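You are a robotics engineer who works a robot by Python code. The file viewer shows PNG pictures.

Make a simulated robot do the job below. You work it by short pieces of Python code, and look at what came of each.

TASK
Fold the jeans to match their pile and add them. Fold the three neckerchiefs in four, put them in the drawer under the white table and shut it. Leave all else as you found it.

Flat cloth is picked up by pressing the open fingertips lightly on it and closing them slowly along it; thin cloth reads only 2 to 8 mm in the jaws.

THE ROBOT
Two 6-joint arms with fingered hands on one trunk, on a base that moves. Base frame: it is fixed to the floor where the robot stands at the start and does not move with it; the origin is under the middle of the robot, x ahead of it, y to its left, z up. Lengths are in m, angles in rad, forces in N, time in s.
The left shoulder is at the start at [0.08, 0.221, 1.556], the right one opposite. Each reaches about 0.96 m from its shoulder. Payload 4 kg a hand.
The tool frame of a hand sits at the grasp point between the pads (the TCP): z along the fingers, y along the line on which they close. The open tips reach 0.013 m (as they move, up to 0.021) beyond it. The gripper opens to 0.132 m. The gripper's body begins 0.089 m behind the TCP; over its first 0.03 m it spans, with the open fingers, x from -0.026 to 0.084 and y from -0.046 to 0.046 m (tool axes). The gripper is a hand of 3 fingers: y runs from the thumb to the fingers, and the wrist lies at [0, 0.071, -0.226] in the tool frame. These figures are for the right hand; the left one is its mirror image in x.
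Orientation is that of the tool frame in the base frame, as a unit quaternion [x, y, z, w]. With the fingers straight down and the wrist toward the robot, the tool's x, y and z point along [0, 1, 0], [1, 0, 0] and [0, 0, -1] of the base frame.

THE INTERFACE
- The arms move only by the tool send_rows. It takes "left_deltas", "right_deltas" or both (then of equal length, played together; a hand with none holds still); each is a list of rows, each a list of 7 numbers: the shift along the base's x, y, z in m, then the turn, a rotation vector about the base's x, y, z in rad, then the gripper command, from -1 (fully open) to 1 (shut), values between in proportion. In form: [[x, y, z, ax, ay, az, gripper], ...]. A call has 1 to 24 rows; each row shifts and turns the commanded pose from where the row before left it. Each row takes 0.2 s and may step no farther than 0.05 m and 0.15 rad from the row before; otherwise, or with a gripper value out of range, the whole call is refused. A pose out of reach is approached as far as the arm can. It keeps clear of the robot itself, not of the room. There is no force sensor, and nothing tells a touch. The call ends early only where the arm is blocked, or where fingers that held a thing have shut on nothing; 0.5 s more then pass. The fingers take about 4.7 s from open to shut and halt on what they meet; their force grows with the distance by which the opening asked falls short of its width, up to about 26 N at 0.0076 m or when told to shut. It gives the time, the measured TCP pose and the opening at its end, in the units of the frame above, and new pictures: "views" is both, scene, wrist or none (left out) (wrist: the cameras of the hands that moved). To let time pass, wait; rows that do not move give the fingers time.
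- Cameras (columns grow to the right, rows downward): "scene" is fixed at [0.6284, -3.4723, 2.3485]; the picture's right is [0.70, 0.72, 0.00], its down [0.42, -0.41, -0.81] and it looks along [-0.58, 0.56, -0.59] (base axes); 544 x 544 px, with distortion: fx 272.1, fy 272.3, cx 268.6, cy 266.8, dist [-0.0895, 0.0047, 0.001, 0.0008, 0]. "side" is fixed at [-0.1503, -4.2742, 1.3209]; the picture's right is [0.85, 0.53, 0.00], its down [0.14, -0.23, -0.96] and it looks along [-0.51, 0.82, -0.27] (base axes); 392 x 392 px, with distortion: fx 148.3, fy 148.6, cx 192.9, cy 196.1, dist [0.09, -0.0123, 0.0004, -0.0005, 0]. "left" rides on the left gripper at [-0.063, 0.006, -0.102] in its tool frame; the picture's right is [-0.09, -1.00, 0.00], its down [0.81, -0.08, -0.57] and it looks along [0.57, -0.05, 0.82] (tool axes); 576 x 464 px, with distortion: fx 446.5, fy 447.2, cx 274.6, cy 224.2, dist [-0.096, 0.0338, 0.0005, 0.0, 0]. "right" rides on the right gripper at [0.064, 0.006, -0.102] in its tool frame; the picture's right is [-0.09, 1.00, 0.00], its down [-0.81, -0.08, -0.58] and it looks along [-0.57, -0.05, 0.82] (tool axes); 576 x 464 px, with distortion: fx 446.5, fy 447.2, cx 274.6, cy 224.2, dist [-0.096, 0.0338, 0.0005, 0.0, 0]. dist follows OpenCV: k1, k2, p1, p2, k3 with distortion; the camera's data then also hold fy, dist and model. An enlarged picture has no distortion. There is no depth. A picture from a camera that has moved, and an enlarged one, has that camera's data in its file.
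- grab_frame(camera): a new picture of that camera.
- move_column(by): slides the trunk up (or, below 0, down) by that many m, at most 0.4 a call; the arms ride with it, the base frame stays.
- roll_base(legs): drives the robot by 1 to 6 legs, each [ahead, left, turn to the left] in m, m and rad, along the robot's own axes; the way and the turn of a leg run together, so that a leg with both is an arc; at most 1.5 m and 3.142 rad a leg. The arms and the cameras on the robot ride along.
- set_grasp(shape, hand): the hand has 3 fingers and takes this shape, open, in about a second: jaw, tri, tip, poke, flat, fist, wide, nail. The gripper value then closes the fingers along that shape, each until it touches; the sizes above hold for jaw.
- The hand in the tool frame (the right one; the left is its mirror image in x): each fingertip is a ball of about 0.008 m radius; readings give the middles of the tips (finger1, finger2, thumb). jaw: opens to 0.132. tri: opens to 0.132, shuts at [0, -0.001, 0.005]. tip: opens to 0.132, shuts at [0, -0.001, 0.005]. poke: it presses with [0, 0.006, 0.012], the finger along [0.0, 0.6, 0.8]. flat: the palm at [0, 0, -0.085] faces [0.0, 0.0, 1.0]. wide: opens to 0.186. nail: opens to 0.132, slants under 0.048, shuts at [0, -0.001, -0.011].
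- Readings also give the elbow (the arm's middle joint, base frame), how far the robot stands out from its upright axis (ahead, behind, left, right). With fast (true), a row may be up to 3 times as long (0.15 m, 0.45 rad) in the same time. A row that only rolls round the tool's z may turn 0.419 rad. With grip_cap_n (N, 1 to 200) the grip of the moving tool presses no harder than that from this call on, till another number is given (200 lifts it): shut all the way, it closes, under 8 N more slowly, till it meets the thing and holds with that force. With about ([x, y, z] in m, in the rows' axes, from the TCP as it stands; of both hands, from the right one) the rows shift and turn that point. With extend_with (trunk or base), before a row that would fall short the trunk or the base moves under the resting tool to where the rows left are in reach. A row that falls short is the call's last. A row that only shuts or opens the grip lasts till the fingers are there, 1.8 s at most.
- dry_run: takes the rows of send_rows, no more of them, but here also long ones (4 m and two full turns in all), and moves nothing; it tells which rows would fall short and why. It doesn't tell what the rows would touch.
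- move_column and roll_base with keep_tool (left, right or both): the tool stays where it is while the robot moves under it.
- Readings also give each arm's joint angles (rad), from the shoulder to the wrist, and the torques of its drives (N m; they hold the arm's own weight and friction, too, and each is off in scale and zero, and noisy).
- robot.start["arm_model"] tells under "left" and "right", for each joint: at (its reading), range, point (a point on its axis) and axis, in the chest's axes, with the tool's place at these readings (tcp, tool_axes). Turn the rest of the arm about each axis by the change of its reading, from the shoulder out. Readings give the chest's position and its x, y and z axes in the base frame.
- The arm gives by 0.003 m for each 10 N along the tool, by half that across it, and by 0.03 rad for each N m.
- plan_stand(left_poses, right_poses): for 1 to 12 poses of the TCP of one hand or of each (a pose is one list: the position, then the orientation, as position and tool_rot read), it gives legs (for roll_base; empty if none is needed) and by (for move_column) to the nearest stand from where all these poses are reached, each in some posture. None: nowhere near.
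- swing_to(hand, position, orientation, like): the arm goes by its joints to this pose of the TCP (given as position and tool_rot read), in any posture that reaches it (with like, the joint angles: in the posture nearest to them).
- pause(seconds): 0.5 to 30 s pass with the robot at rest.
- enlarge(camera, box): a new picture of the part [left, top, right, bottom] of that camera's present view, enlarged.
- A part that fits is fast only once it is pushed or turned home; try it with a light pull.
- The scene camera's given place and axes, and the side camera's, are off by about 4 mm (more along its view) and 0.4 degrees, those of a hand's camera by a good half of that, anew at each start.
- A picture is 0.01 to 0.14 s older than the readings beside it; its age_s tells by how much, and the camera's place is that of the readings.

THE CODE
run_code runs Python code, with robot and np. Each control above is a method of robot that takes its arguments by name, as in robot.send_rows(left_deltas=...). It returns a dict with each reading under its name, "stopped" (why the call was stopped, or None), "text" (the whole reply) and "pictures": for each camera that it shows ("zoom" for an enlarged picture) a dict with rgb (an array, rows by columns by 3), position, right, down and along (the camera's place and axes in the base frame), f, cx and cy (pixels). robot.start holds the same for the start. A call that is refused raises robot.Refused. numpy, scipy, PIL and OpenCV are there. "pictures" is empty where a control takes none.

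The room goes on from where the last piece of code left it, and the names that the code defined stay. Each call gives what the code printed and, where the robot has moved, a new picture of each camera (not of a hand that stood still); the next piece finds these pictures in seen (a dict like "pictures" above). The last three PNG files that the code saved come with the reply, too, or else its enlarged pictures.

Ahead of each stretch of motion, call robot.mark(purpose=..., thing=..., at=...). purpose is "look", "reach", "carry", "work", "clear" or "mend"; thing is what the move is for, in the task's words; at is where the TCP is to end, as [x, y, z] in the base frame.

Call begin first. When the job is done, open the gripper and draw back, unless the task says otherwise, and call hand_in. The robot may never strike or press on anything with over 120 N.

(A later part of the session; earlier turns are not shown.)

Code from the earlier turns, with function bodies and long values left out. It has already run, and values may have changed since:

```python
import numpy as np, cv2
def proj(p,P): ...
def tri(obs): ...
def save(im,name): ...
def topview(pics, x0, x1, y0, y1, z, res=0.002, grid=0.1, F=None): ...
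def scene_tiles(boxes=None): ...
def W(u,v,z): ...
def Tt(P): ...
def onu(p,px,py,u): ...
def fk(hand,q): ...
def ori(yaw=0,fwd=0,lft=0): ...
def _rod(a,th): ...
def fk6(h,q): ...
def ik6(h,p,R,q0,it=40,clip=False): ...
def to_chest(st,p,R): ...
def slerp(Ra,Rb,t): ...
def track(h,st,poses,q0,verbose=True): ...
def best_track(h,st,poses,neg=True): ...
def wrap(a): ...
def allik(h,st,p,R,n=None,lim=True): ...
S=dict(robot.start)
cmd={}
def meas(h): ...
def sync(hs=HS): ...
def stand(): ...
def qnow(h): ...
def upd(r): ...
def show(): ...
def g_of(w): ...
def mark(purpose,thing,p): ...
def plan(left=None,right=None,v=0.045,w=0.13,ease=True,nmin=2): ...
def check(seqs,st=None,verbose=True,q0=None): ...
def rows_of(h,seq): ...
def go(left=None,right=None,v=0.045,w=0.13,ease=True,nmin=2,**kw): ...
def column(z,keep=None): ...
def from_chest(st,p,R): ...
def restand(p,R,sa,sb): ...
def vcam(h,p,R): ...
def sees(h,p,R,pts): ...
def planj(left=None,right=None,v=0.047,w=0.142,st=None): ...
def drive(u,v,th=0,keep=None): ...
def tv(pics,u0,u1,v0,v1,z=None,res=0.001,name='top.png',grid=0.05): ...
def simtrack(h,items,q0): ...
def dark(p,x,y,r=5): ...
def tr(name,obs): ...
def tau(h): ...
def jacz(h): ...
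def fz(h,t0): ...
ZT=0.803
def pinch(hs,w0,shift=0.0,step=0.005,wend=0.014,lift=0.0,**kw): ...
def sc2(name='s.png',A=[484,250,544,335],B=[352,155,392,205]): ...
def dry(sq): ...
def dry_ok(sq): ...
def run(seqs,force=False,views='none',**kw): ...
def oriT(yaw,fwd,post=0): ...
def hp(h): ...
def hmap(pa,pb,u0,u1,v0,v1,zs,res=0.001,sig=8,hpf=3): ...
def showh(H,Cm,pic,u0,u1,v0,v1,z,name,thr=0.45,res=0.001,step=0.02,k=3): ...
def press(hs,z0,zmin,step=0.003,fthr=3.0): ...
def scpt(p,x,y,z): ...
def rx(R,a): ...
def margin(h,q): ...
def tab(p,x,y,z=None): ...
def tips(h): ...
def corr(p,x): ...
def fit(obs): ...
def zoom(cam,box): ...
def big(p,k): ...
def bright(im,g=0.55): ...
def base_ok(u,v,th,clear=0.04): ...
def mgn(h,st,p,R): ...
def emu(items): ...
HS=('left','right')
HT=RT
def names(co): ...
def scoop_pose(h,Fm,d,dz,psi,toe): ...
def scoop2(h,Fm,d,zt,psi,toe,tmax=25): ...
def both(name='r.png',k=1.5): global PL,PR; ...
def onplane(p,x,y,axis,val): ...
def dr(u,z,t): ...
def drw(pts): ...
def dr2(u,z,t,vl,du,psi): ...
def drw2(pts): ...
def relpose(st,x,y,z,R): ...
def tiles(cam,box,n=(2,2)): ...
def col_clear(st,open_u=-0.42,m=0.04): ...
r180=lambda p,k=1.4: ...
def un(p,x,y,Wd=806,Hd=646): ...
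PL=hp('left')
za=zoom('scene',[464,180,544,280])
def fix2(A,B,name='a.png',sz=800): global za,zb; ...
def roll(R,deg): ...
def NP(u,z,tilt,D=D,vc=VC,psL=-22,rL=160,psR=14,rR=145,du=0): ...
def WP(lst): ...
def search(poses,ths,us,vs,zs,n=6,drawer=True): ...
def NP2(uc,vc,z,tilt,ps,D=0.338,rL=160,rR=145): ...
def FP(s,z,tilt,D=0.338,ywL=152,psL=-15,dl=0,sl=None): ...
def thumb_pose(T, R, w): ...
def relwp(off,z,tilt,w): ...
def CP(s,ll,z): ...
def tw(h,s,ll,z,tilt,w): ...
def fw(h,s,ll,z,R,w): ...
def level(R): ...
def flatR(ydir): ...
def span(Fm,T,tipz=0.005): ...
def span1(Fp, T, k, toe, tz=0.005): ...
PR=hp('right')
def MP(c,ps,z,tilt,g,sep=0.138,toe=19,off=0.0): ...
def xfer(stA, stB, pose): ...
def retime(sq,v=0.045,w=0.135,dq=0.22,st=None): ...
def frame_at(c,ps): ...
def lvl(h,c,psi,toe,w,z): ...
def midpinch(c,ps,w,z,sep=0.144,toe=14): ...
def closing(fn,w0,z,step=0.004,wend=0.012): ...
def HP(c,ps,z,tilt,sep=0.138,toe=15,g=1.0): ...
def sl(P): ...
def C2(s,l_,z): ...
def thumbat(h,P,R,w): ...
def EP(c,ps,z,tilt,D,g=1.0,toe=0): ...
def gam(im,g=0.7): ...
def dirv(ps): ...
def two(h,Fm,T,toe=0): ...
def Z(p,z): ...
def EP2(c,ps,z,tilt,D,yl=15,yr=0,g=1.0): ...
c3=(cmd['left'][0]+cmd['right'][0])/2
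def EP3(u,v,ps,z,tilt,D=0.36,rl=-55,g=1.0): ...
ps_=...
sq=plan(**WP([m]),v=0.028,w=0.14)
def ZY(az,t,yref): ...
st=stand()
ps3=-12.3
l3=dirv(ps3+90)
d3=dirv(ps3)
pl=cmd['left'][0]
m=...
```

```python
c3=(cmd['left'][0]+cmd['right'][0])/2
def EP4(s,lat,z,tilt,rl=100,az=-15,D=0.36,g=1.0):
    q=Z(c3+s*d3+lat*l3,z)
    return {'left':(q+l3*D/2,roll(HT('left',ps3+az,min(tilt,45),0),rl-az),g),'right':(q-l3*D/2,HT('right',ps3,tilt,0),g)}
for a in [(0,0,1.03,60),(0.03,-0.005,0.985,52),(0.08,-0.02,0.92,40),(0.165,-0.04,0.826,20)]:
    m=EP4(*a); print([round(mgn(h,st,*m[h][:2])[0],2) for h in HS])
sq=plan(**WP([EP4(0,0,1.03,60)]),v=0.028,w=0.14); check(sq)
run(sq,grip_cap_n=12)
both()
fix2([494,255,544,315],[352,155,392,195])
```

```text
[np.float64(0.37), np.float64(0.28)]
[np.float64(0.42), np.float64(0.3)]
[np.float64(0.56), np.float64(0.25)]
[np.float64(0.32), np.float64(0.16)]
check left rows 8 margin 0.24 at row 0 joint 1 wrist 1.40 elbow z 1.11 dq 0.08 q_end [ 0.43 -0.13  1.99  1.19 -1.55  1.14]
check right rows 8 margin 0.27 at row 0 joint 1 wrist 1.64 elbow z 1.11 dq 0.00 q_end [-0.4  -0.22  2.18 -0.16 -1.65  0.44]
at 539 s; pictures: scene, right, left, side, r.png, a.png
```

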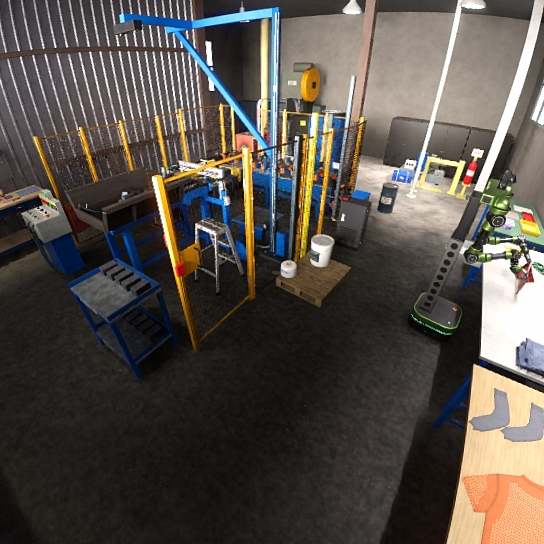

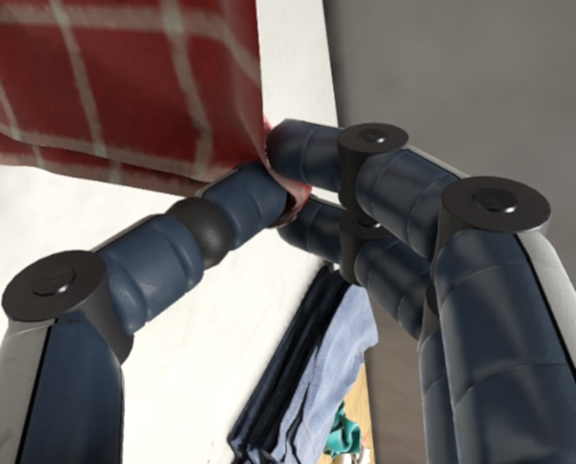

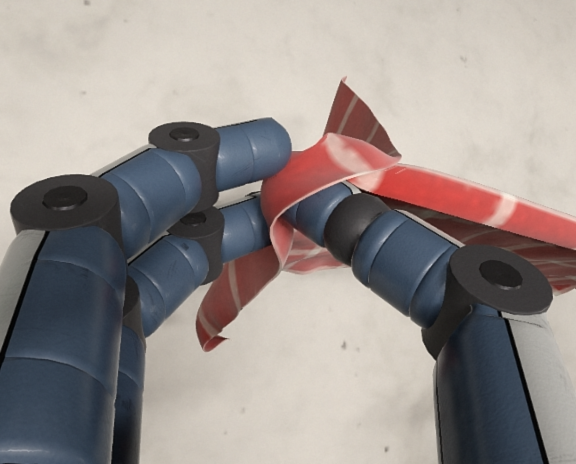

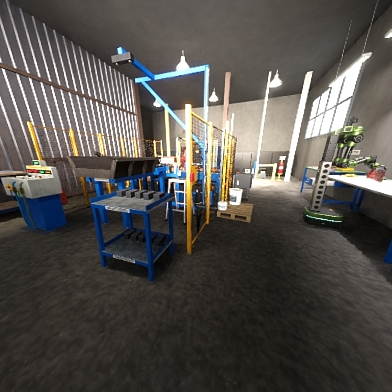

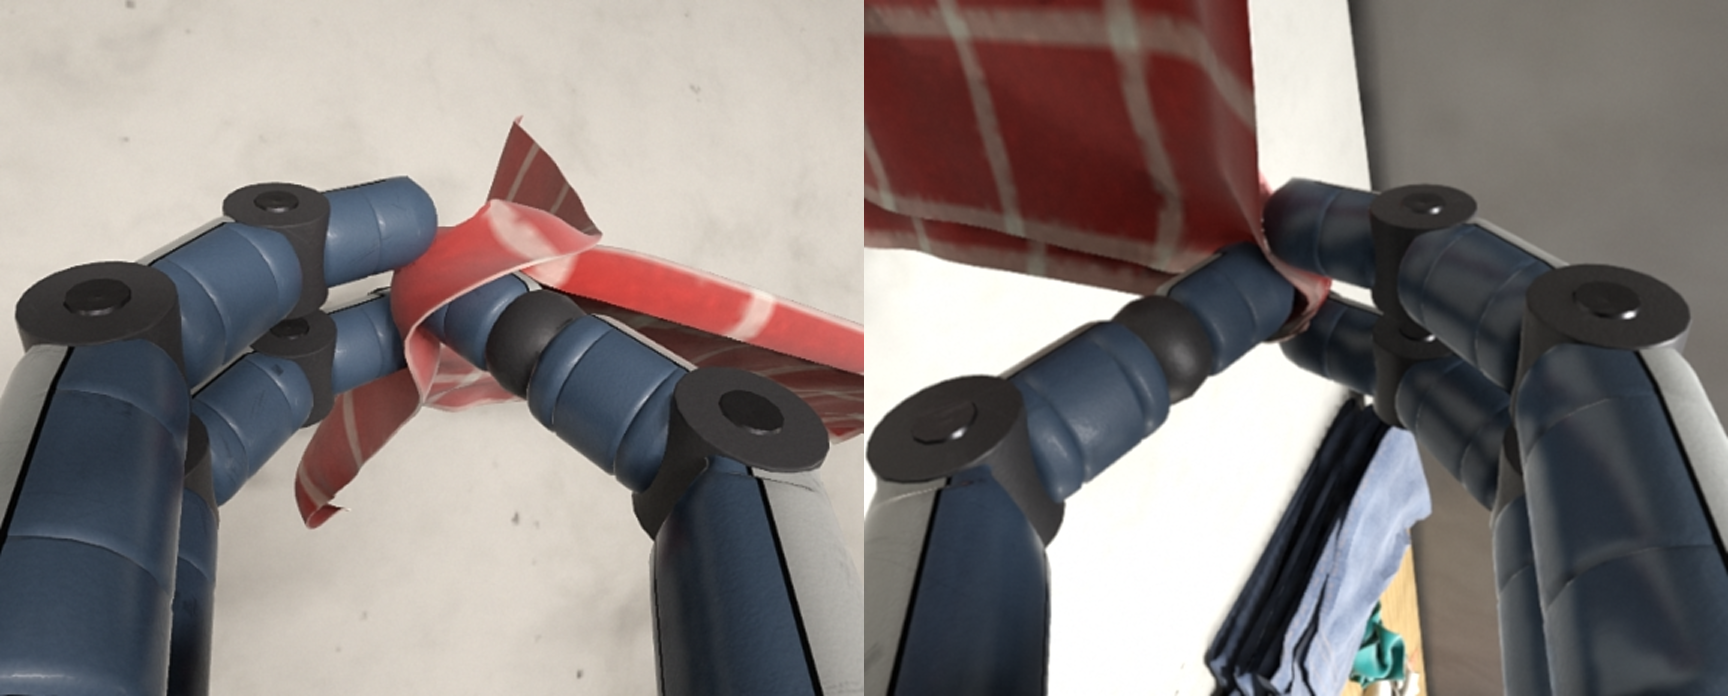

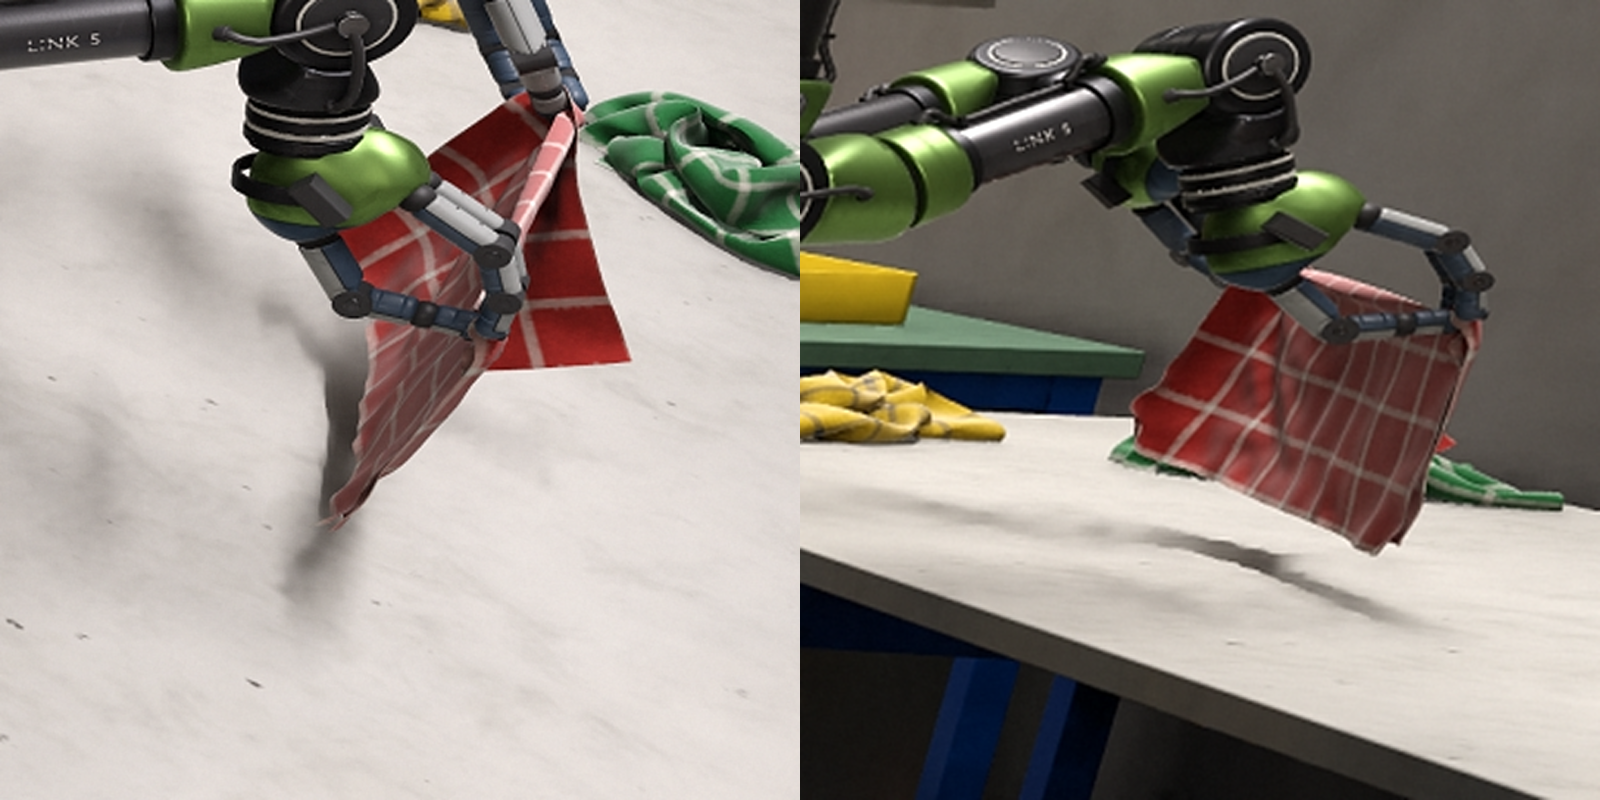

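```python
pth=[EP4(0.02,-0.004,1.002,55),EP4(0.055,-0.020,0.975,48),EP4(0.095,-0.04,0.935,40)]
sq=plan(**WP(pth),v=0.014,w=0.1); check(sq)
mark('work','red neckerchief: lay the doubled cloth flat',Z(c3+0.17*d3,0.826))
run(sq,grip_cap_n=12)
both()
fix2([494,260,544,320],[352,160,392,200])
```

```text
check left rows 12 margin 0.38 at row 0 joint 1 wrist 1.29 elbow z 1.10 dq 0.05 q_end [ 0.21  0.08  1.53  1.11 -1.29  1.06]
check right rows 12 margin 0.21 at row 11 joint 4 wrist 1.66 elbow z 1.11 dq 0.06 q_end [-0.14  0.13  1.66  0.   -1.79  0.21]
at 542 s; pictures: scene, right, left, side, r.png, a.png
```

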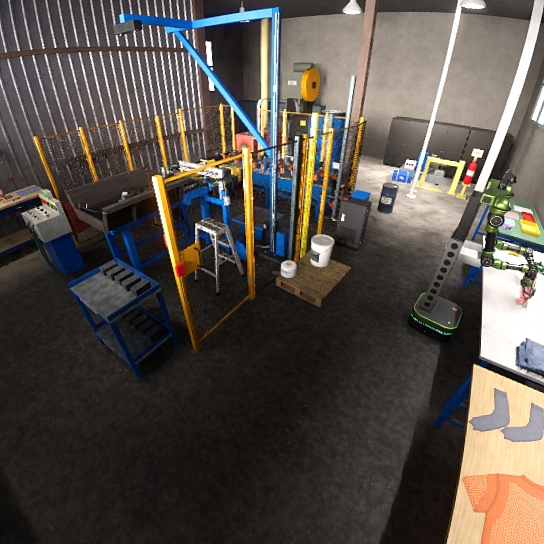

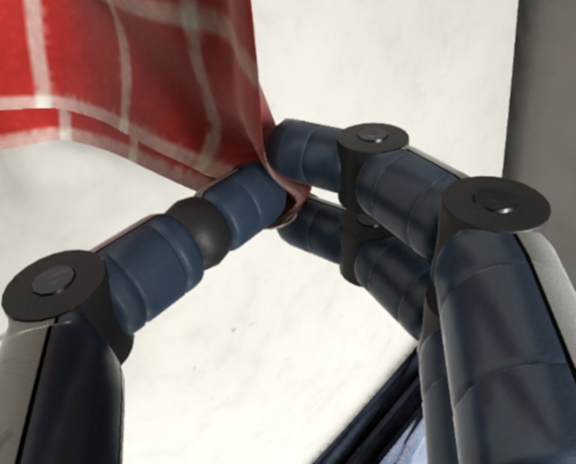

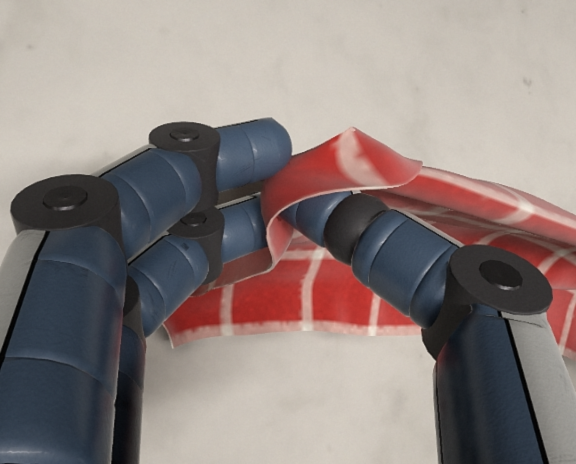

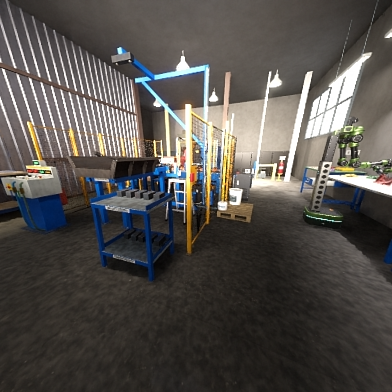

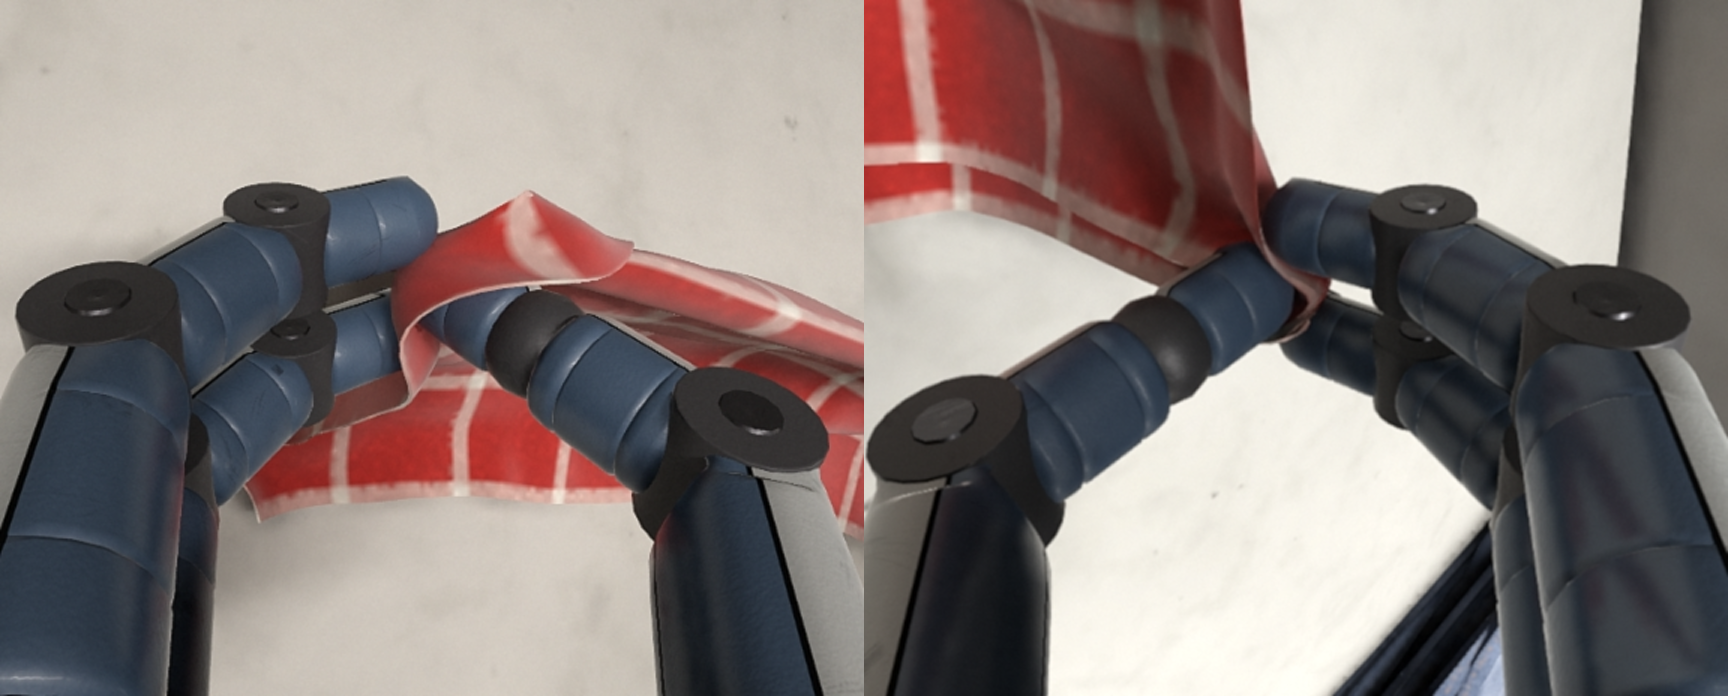

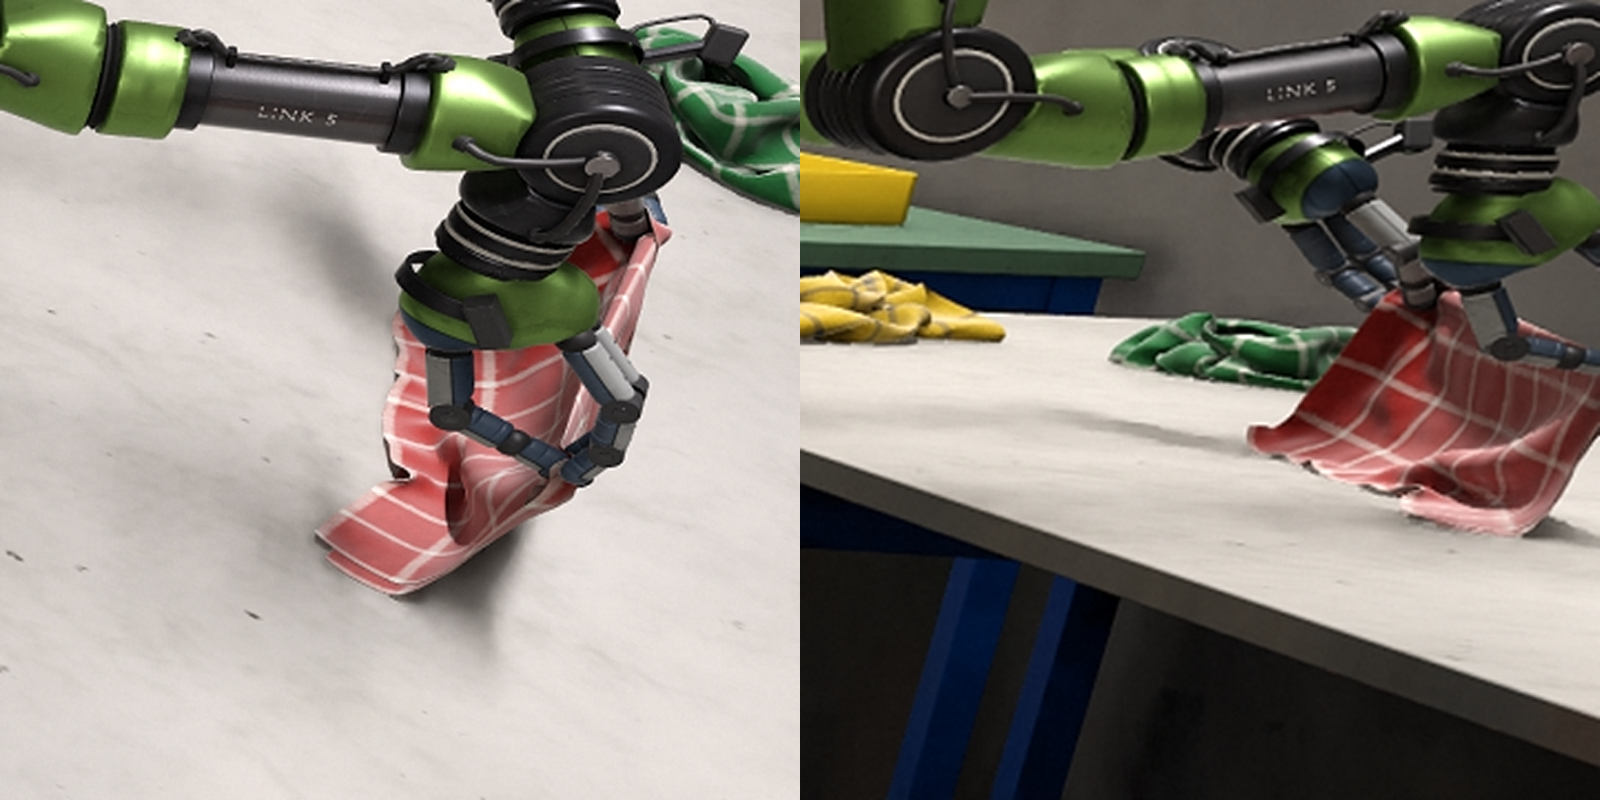

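```python
pth=[EP4(0.140,-0.04,0.885,31,rl=85),EP4(0.182,-0.035,0.832,24,rl=70)]
sq=plan(**WP(pth),v=0.014,w=0.1); check(sq)
run(sq,grip_cap_n=12)
both()
fix2([494,260,544,320],[352,160,392,200])
F3=frame_at(c3,ps3)
save(topview([za],-0.06,0.24,-0.28,0.22,ZT,0.0007,0.05,F3),'t.png')
```

```text
check left rows 11 margin -1.00 at row 10 joint 2 wrist 1.21 elbow z 1.11 dq 0.29 q_end [ 0.11  0.83  0.17  0.83 -1.21  0.49]
check right rows 11 margin 0.19 at row 10 joint 2 wrist 1.51 elbow z 1.12 dq 0.18 q_end [-0.09  0.69  0.54  0.05 -1.51  0.16]
check left rows 11 margin -1.00 at row 10 joint 2 wrist 1.21 elbow z 1.11 dq 0.29 q_end [ 0.11  0.83  0.17  0.83 -1.21  0.49]
check right rows 11 margin 0.19 at row 10 joint 2 wrist 1.51 elbow z 1.12 dq 0.18 q_end [-0.09  0.69  0.54  0.05 -1.51  0.16]
Traceback (most recent call last):
  File "code235", line 3, in <module>
    run(sq,grip_cap_n=12)
    ~~~^^^^^^^^^^^^^^^^^^
  File "code30", line 10, in run
    check(seqs); raise RuntimeError('path outside limits')
                 ^^^^^^^^^^^^^^^^^^^^^^^^^^^^^^^^^^^^^^^^^
RuntimeError: path outside limits
at 542 s; pictures: none, as the robot has not moved
```

```python
for s_ in (0.17,0.18):
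  for rl,t,az in [(100,24,-15),(100,30,0),(85,30,0),(110,35,0)]:
    m=EP4(s_,-0.035,0.832,t,rl=rl,az=az); print(s_,rl,t,az,[round(mgn(h,st,*m[h][:2])[0],2) for h in HS])
pth=[EP4(0.140,-0.04,0.885,33,rl=100,az=-8),EP4(0.178,-0.035,0.832,28,rl=100,az=0)]
pth[1]['right']=EP4(0.178,-0.035,0.828,22)['right']
sq=plan(**WP(pth),v=0.014,w=0.1); check(sq)
run(sq,grip_cap_n=12)
both()
fix2([494,260,544,320],[352,160,392,200])
F3=frame_at(c3,ps3)
save(topview([za],-0.06,0.24,-0.28,0.22,ZT,0.0007,0.05,F3),'t.png')
```

```text
0.17 100 24 -15 [np.float64(0.36), np.float64(0.33)]
0.17 100 30 0 [np.float64(0.54), np.float64(0.48)]
0.17 85 30 0 [np.float64(0.49), np.float64(0.48)]
0.17 110 35 0 [np.float64(0.59), np.float64(0.54)]
0.18 100 24 -15 [np.float64(0.27), np.float64(0.22)]
0.18 100 30 0 [np.float64(0.47), np.float64(0.42)]
0.18 85 30 0 [np.float64(0.42), np.float64(0.42)]
0.18 110 35 0 [np.float64(0.53), np.float64(0.53)]
check left rows 11 margin 0.47 at row 10 joint 2 wrist 1.03 elbow z 1.11 dq 0.10 q_end [ 0.09  0.45  0.82  0.96 -1.03  0.98]
check right rows 11 margin 0.09 at row 10 joint 2 wrist 1.49 elbow z 1.12 dq 0.21 q_end [-0.09  0.74  0.44  0.05 -1.49  0.15]
at 545 s; pictures: scene, right, left, side, r.png, a.png, t.png
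```

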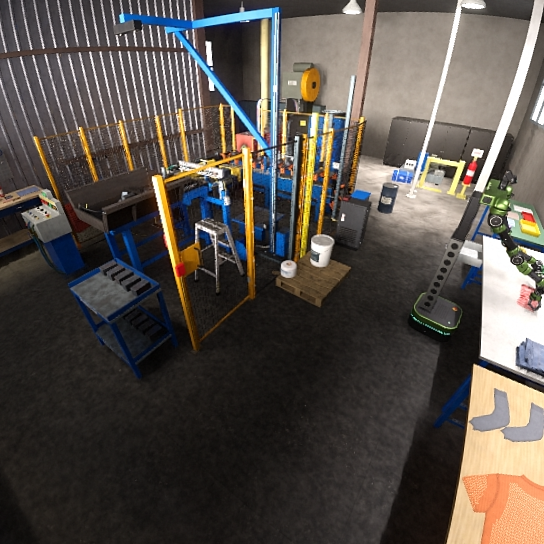

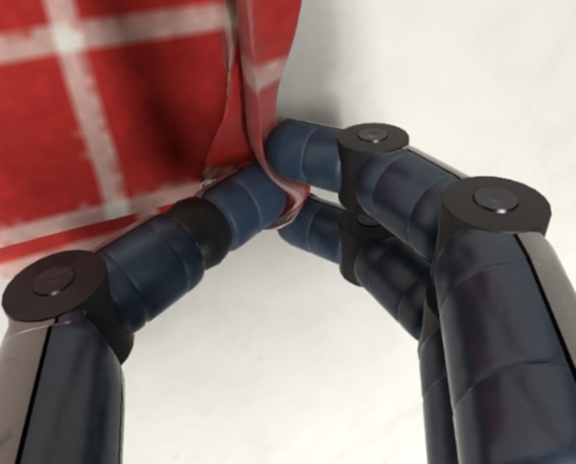

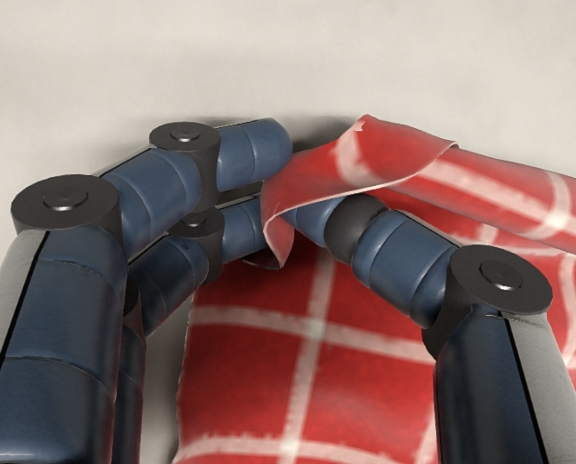

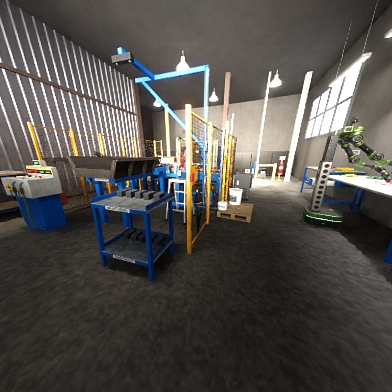

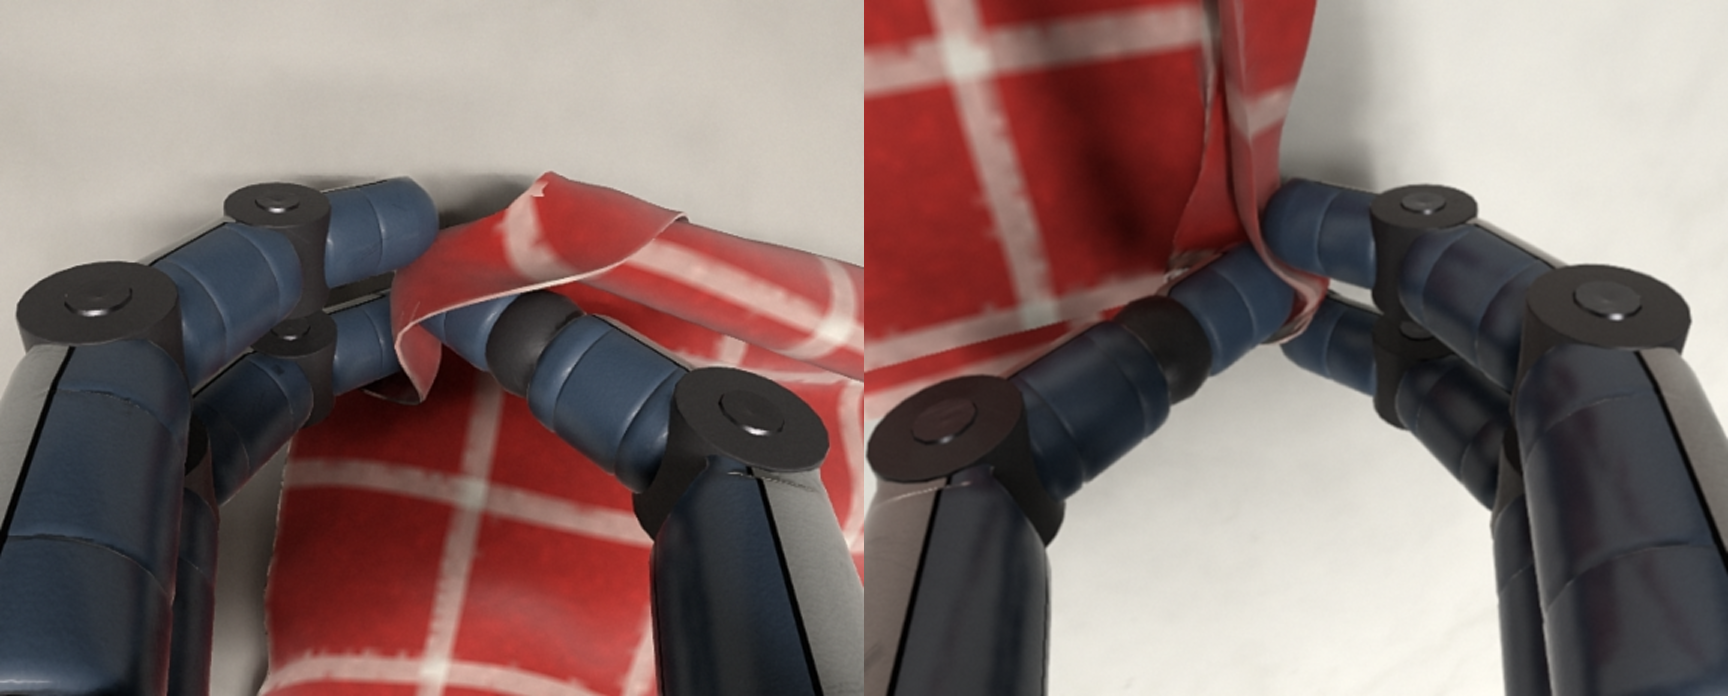

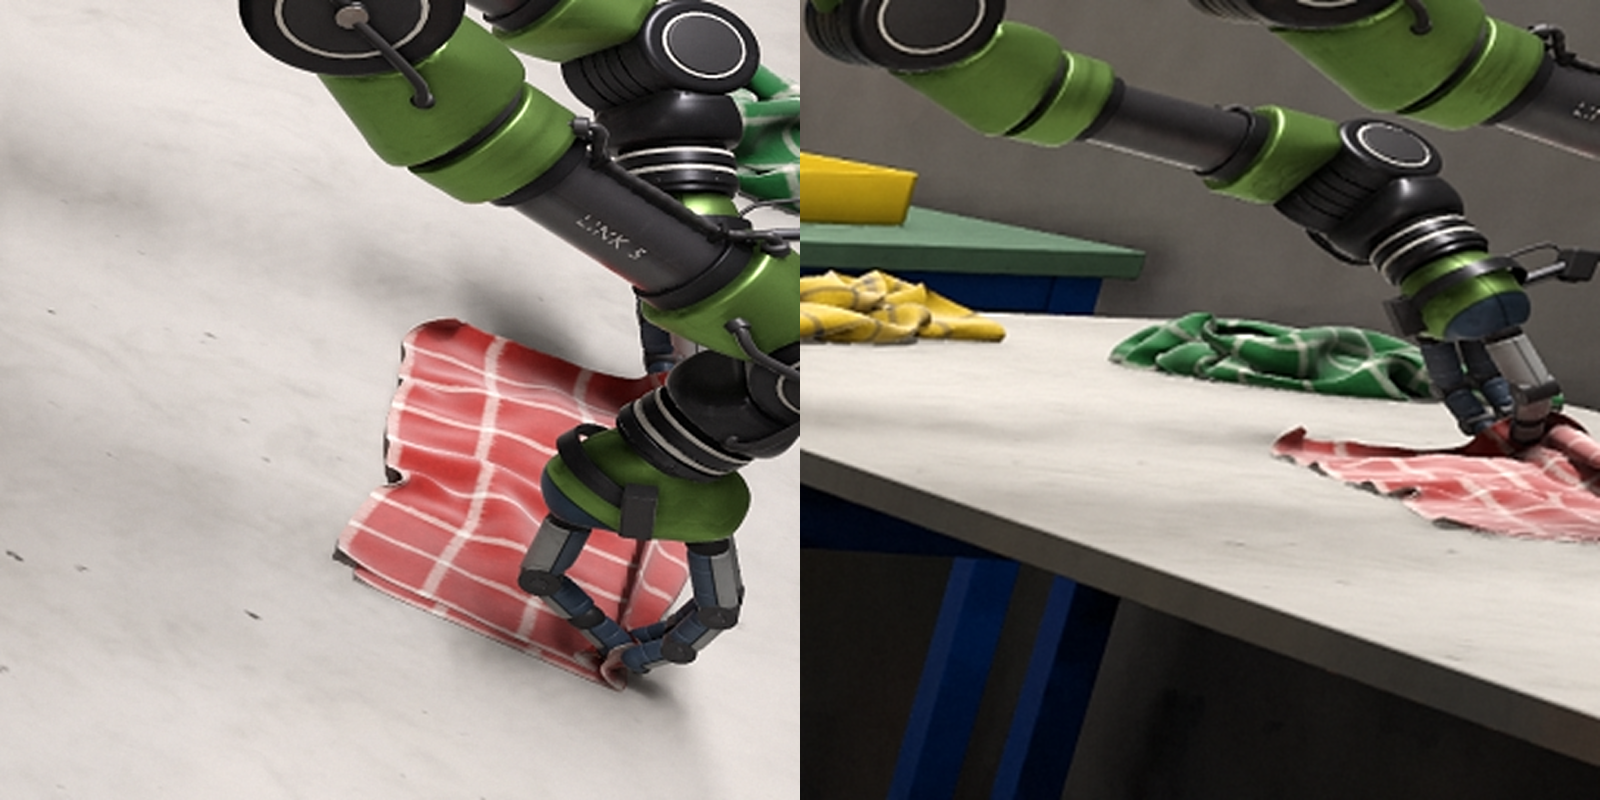

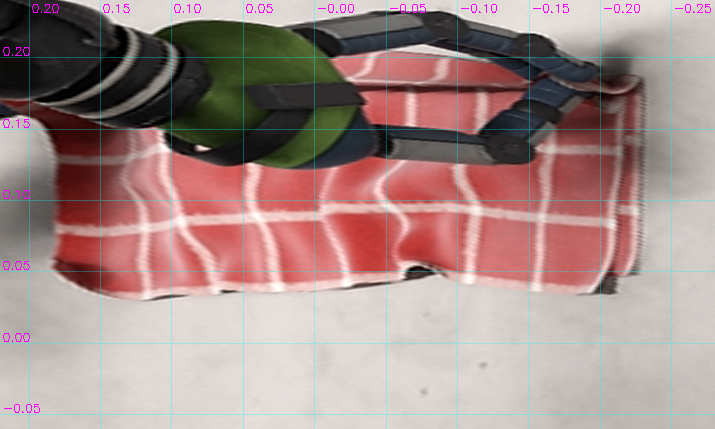

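```python
def C3(s,l_,z): return Z(c3+s*d3+l_*l3,z)
mark('mend','red neckerchief: top corners, to fold it afresh',C3(0.05,0,0.815))
pl,Rl_=cmd['left']; pr,Rr_=cmd['right']
rel={'left':[(pl+[0,0,0.001*k]-l3*0.003*k,Rl_,g_of(0.035)) for k in range(1,6)],'right':[(pr+[0,0,0.0015*k]-d3*0.002*k,Rr_,g_of(0.03)) for k in range(1,6)]}
run(rel,grip_cap_n=12)
st=stand()
hv={'left':(C3(0.045,0.135,0.885),HT('left',ps3,24,0),g_of(0.03)),'right':(C3(0.05,-0.19,0.885),HT('right',ps3,24,0),g_of(0.03))}
for h in HS: print(mgn(h,st,*hv[h][:2]))
up={'left':(cmd['left'][0]+[0,0,0.045]-d3*0.015,Rl_,g_of(0.035)),'right':(cmd['right'][0]+[0,0,0.045]-d3*0.015,HT('right',ps3,26,0),g_of(0.03))}
sq=retime(planj(left=[up['left'],hv['left']],right=[up['right'],hv['right']])); check(sq)
```

```text
(np.float64(0.0540601910950369), array([-0.06283754,  0.22292959,  1.44884266, -0.00268155, -1.95306981,
       -0.01028119]))
(np.float64(0.05462731128821274), array([-0.19543501,  0.19255876,  1.48921669,  0.07897287, -1.95250269,
        0.28729992]))
check left rows 17 margin 0.05 at row 16 joint 4 wrist 1.06 elbow z 1.12 dq 0.14 q_end [-0.06  0.22  1.45 -0.   -1.95 -0.01]
check right rows 17 margin 0.05 at row 16 joint 4 wrist 1.67 elbow z 1.12 dq 0.20 q_end [-0.2   0.19  1.49  0.08 -1.95  0.29]
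at 546 s; pictures: scene, right, left, side
```

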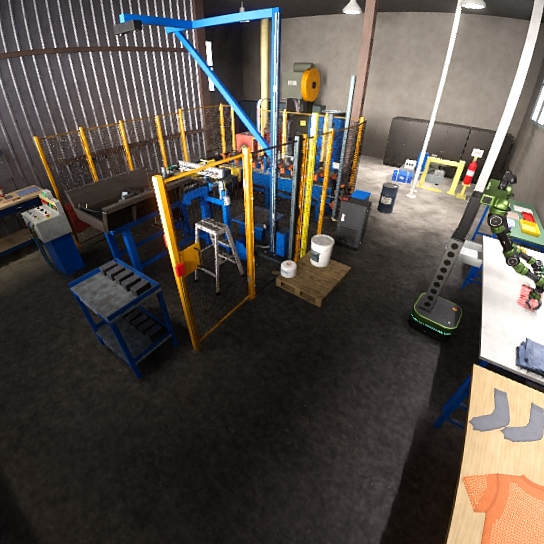

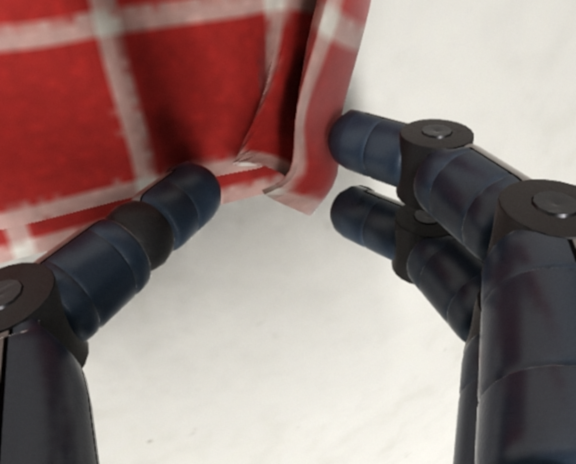

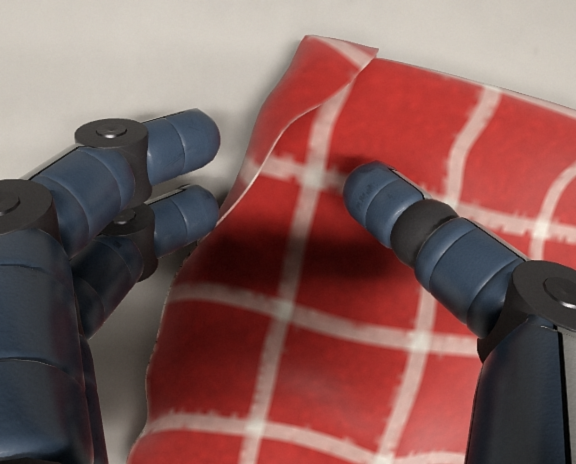

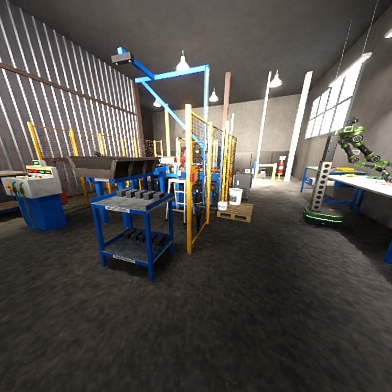

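```python
def TP(c,ps,s,z,tilt,D=0.345,yl=0,yr=0,g=1.0):
    d_=dirv(ps); l_=dirv(ps+90); q=Z(np.array(c)+s*d_,z)
    return {'left':(q+l_*D/2,HT('left',ps+yl,tilt,0),g),'right':(q-l_*D/2,HT('right',ps+yr,tilt,0),g)}
c4=C3(0.04,-0.03,0)
for zc in (1.48,1.53):
  for a in [(0.02,0.815,3),(0.02,0.90,28),(0.0,1.05,62),(0.0,1.21,92),(0.05,1.13,78),(0.12,1.04,60),(0.205,0.955,42),(0.075,0.915,32),(0.02,0.824,10)]:
    m=TP(c4,ps3,*a); print(zc,a,[round(mgn(h,st[:3]+(zc,),*m[h][:2])[0],2) for h in HS])
run(sq)
both()
fix2([494,260,544,320],[352,160,392,200])
a=topview([za],-0.06,0.24,-0.28,0.22,ZT,0.0007,0.05,F3); b=topview([PL,PR],-0.06,0.24,-0.28,0.22,ZT+0.002,0.0007,0.05,F3)
save(np.hstack([a,b]),'t.png')
```

```text
1.48 (0.02, 0.815, 3) [np.float64(0.13), np.float64(0.1)]
1.48 (0.02, 0.9, 28) [np.float64(0.09), np.float64(0.08)]
1.48 (0.0, 1.05, 62) [np.float64(0.37), np.float64(0.35)]
1.48 (0.0, 1.21, 92) [np.float64(0.17), np.float64(0.15)]
1.48 (0.05, 1.13, 78) [np.float64(0.4), np.float64(0.37)]
1.48 (0.12, 1.04, 60) [np.float64(0.4), np.float64(0.38)]
1.48 (0.205, 0.955, 42) [np.float64(0.44), np.float64(0.39)]
1.48 (0.075, 0.915, 32) [np.float64(0.17), np.float64(0.15)]
1.48 (0.02, 0.824, 10) [np.float64(0.13), np.float64(0.09)]
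1.53 (0.02, 0.815, 3) [-9, -9]
1.53 (0.02, 0.9, 28) [np.float64(0.24), np.float64(0.23)]
1.53 (0.0, 1.05, 62) [np.float64(0.35), np.float64(0.32)]
1.53 (0.0, 1.21, 92) [np.float64(0.22), np.float64(0.2)]
1.53 (0.05, 1.13, 78) [np.float64(0.4), np.float64(0.36)]
1.53 (0.12, 1.04, 60) [np.float64(0.54), np.float64(0.52)]
1.53 (0.205, 0.955, 42) [np.float64(0.41), np.float64(0.55)]
1.53 (0.075, 0.915, 32) [np.float64(0.32), np.float64(0.3)]
1.53 (0.02, 0.824, 10) [np.float64(0.12), np.float64(0.3)]
at 550 s; pictures: scene, right, left, side, r.png, a.png, t.png
```

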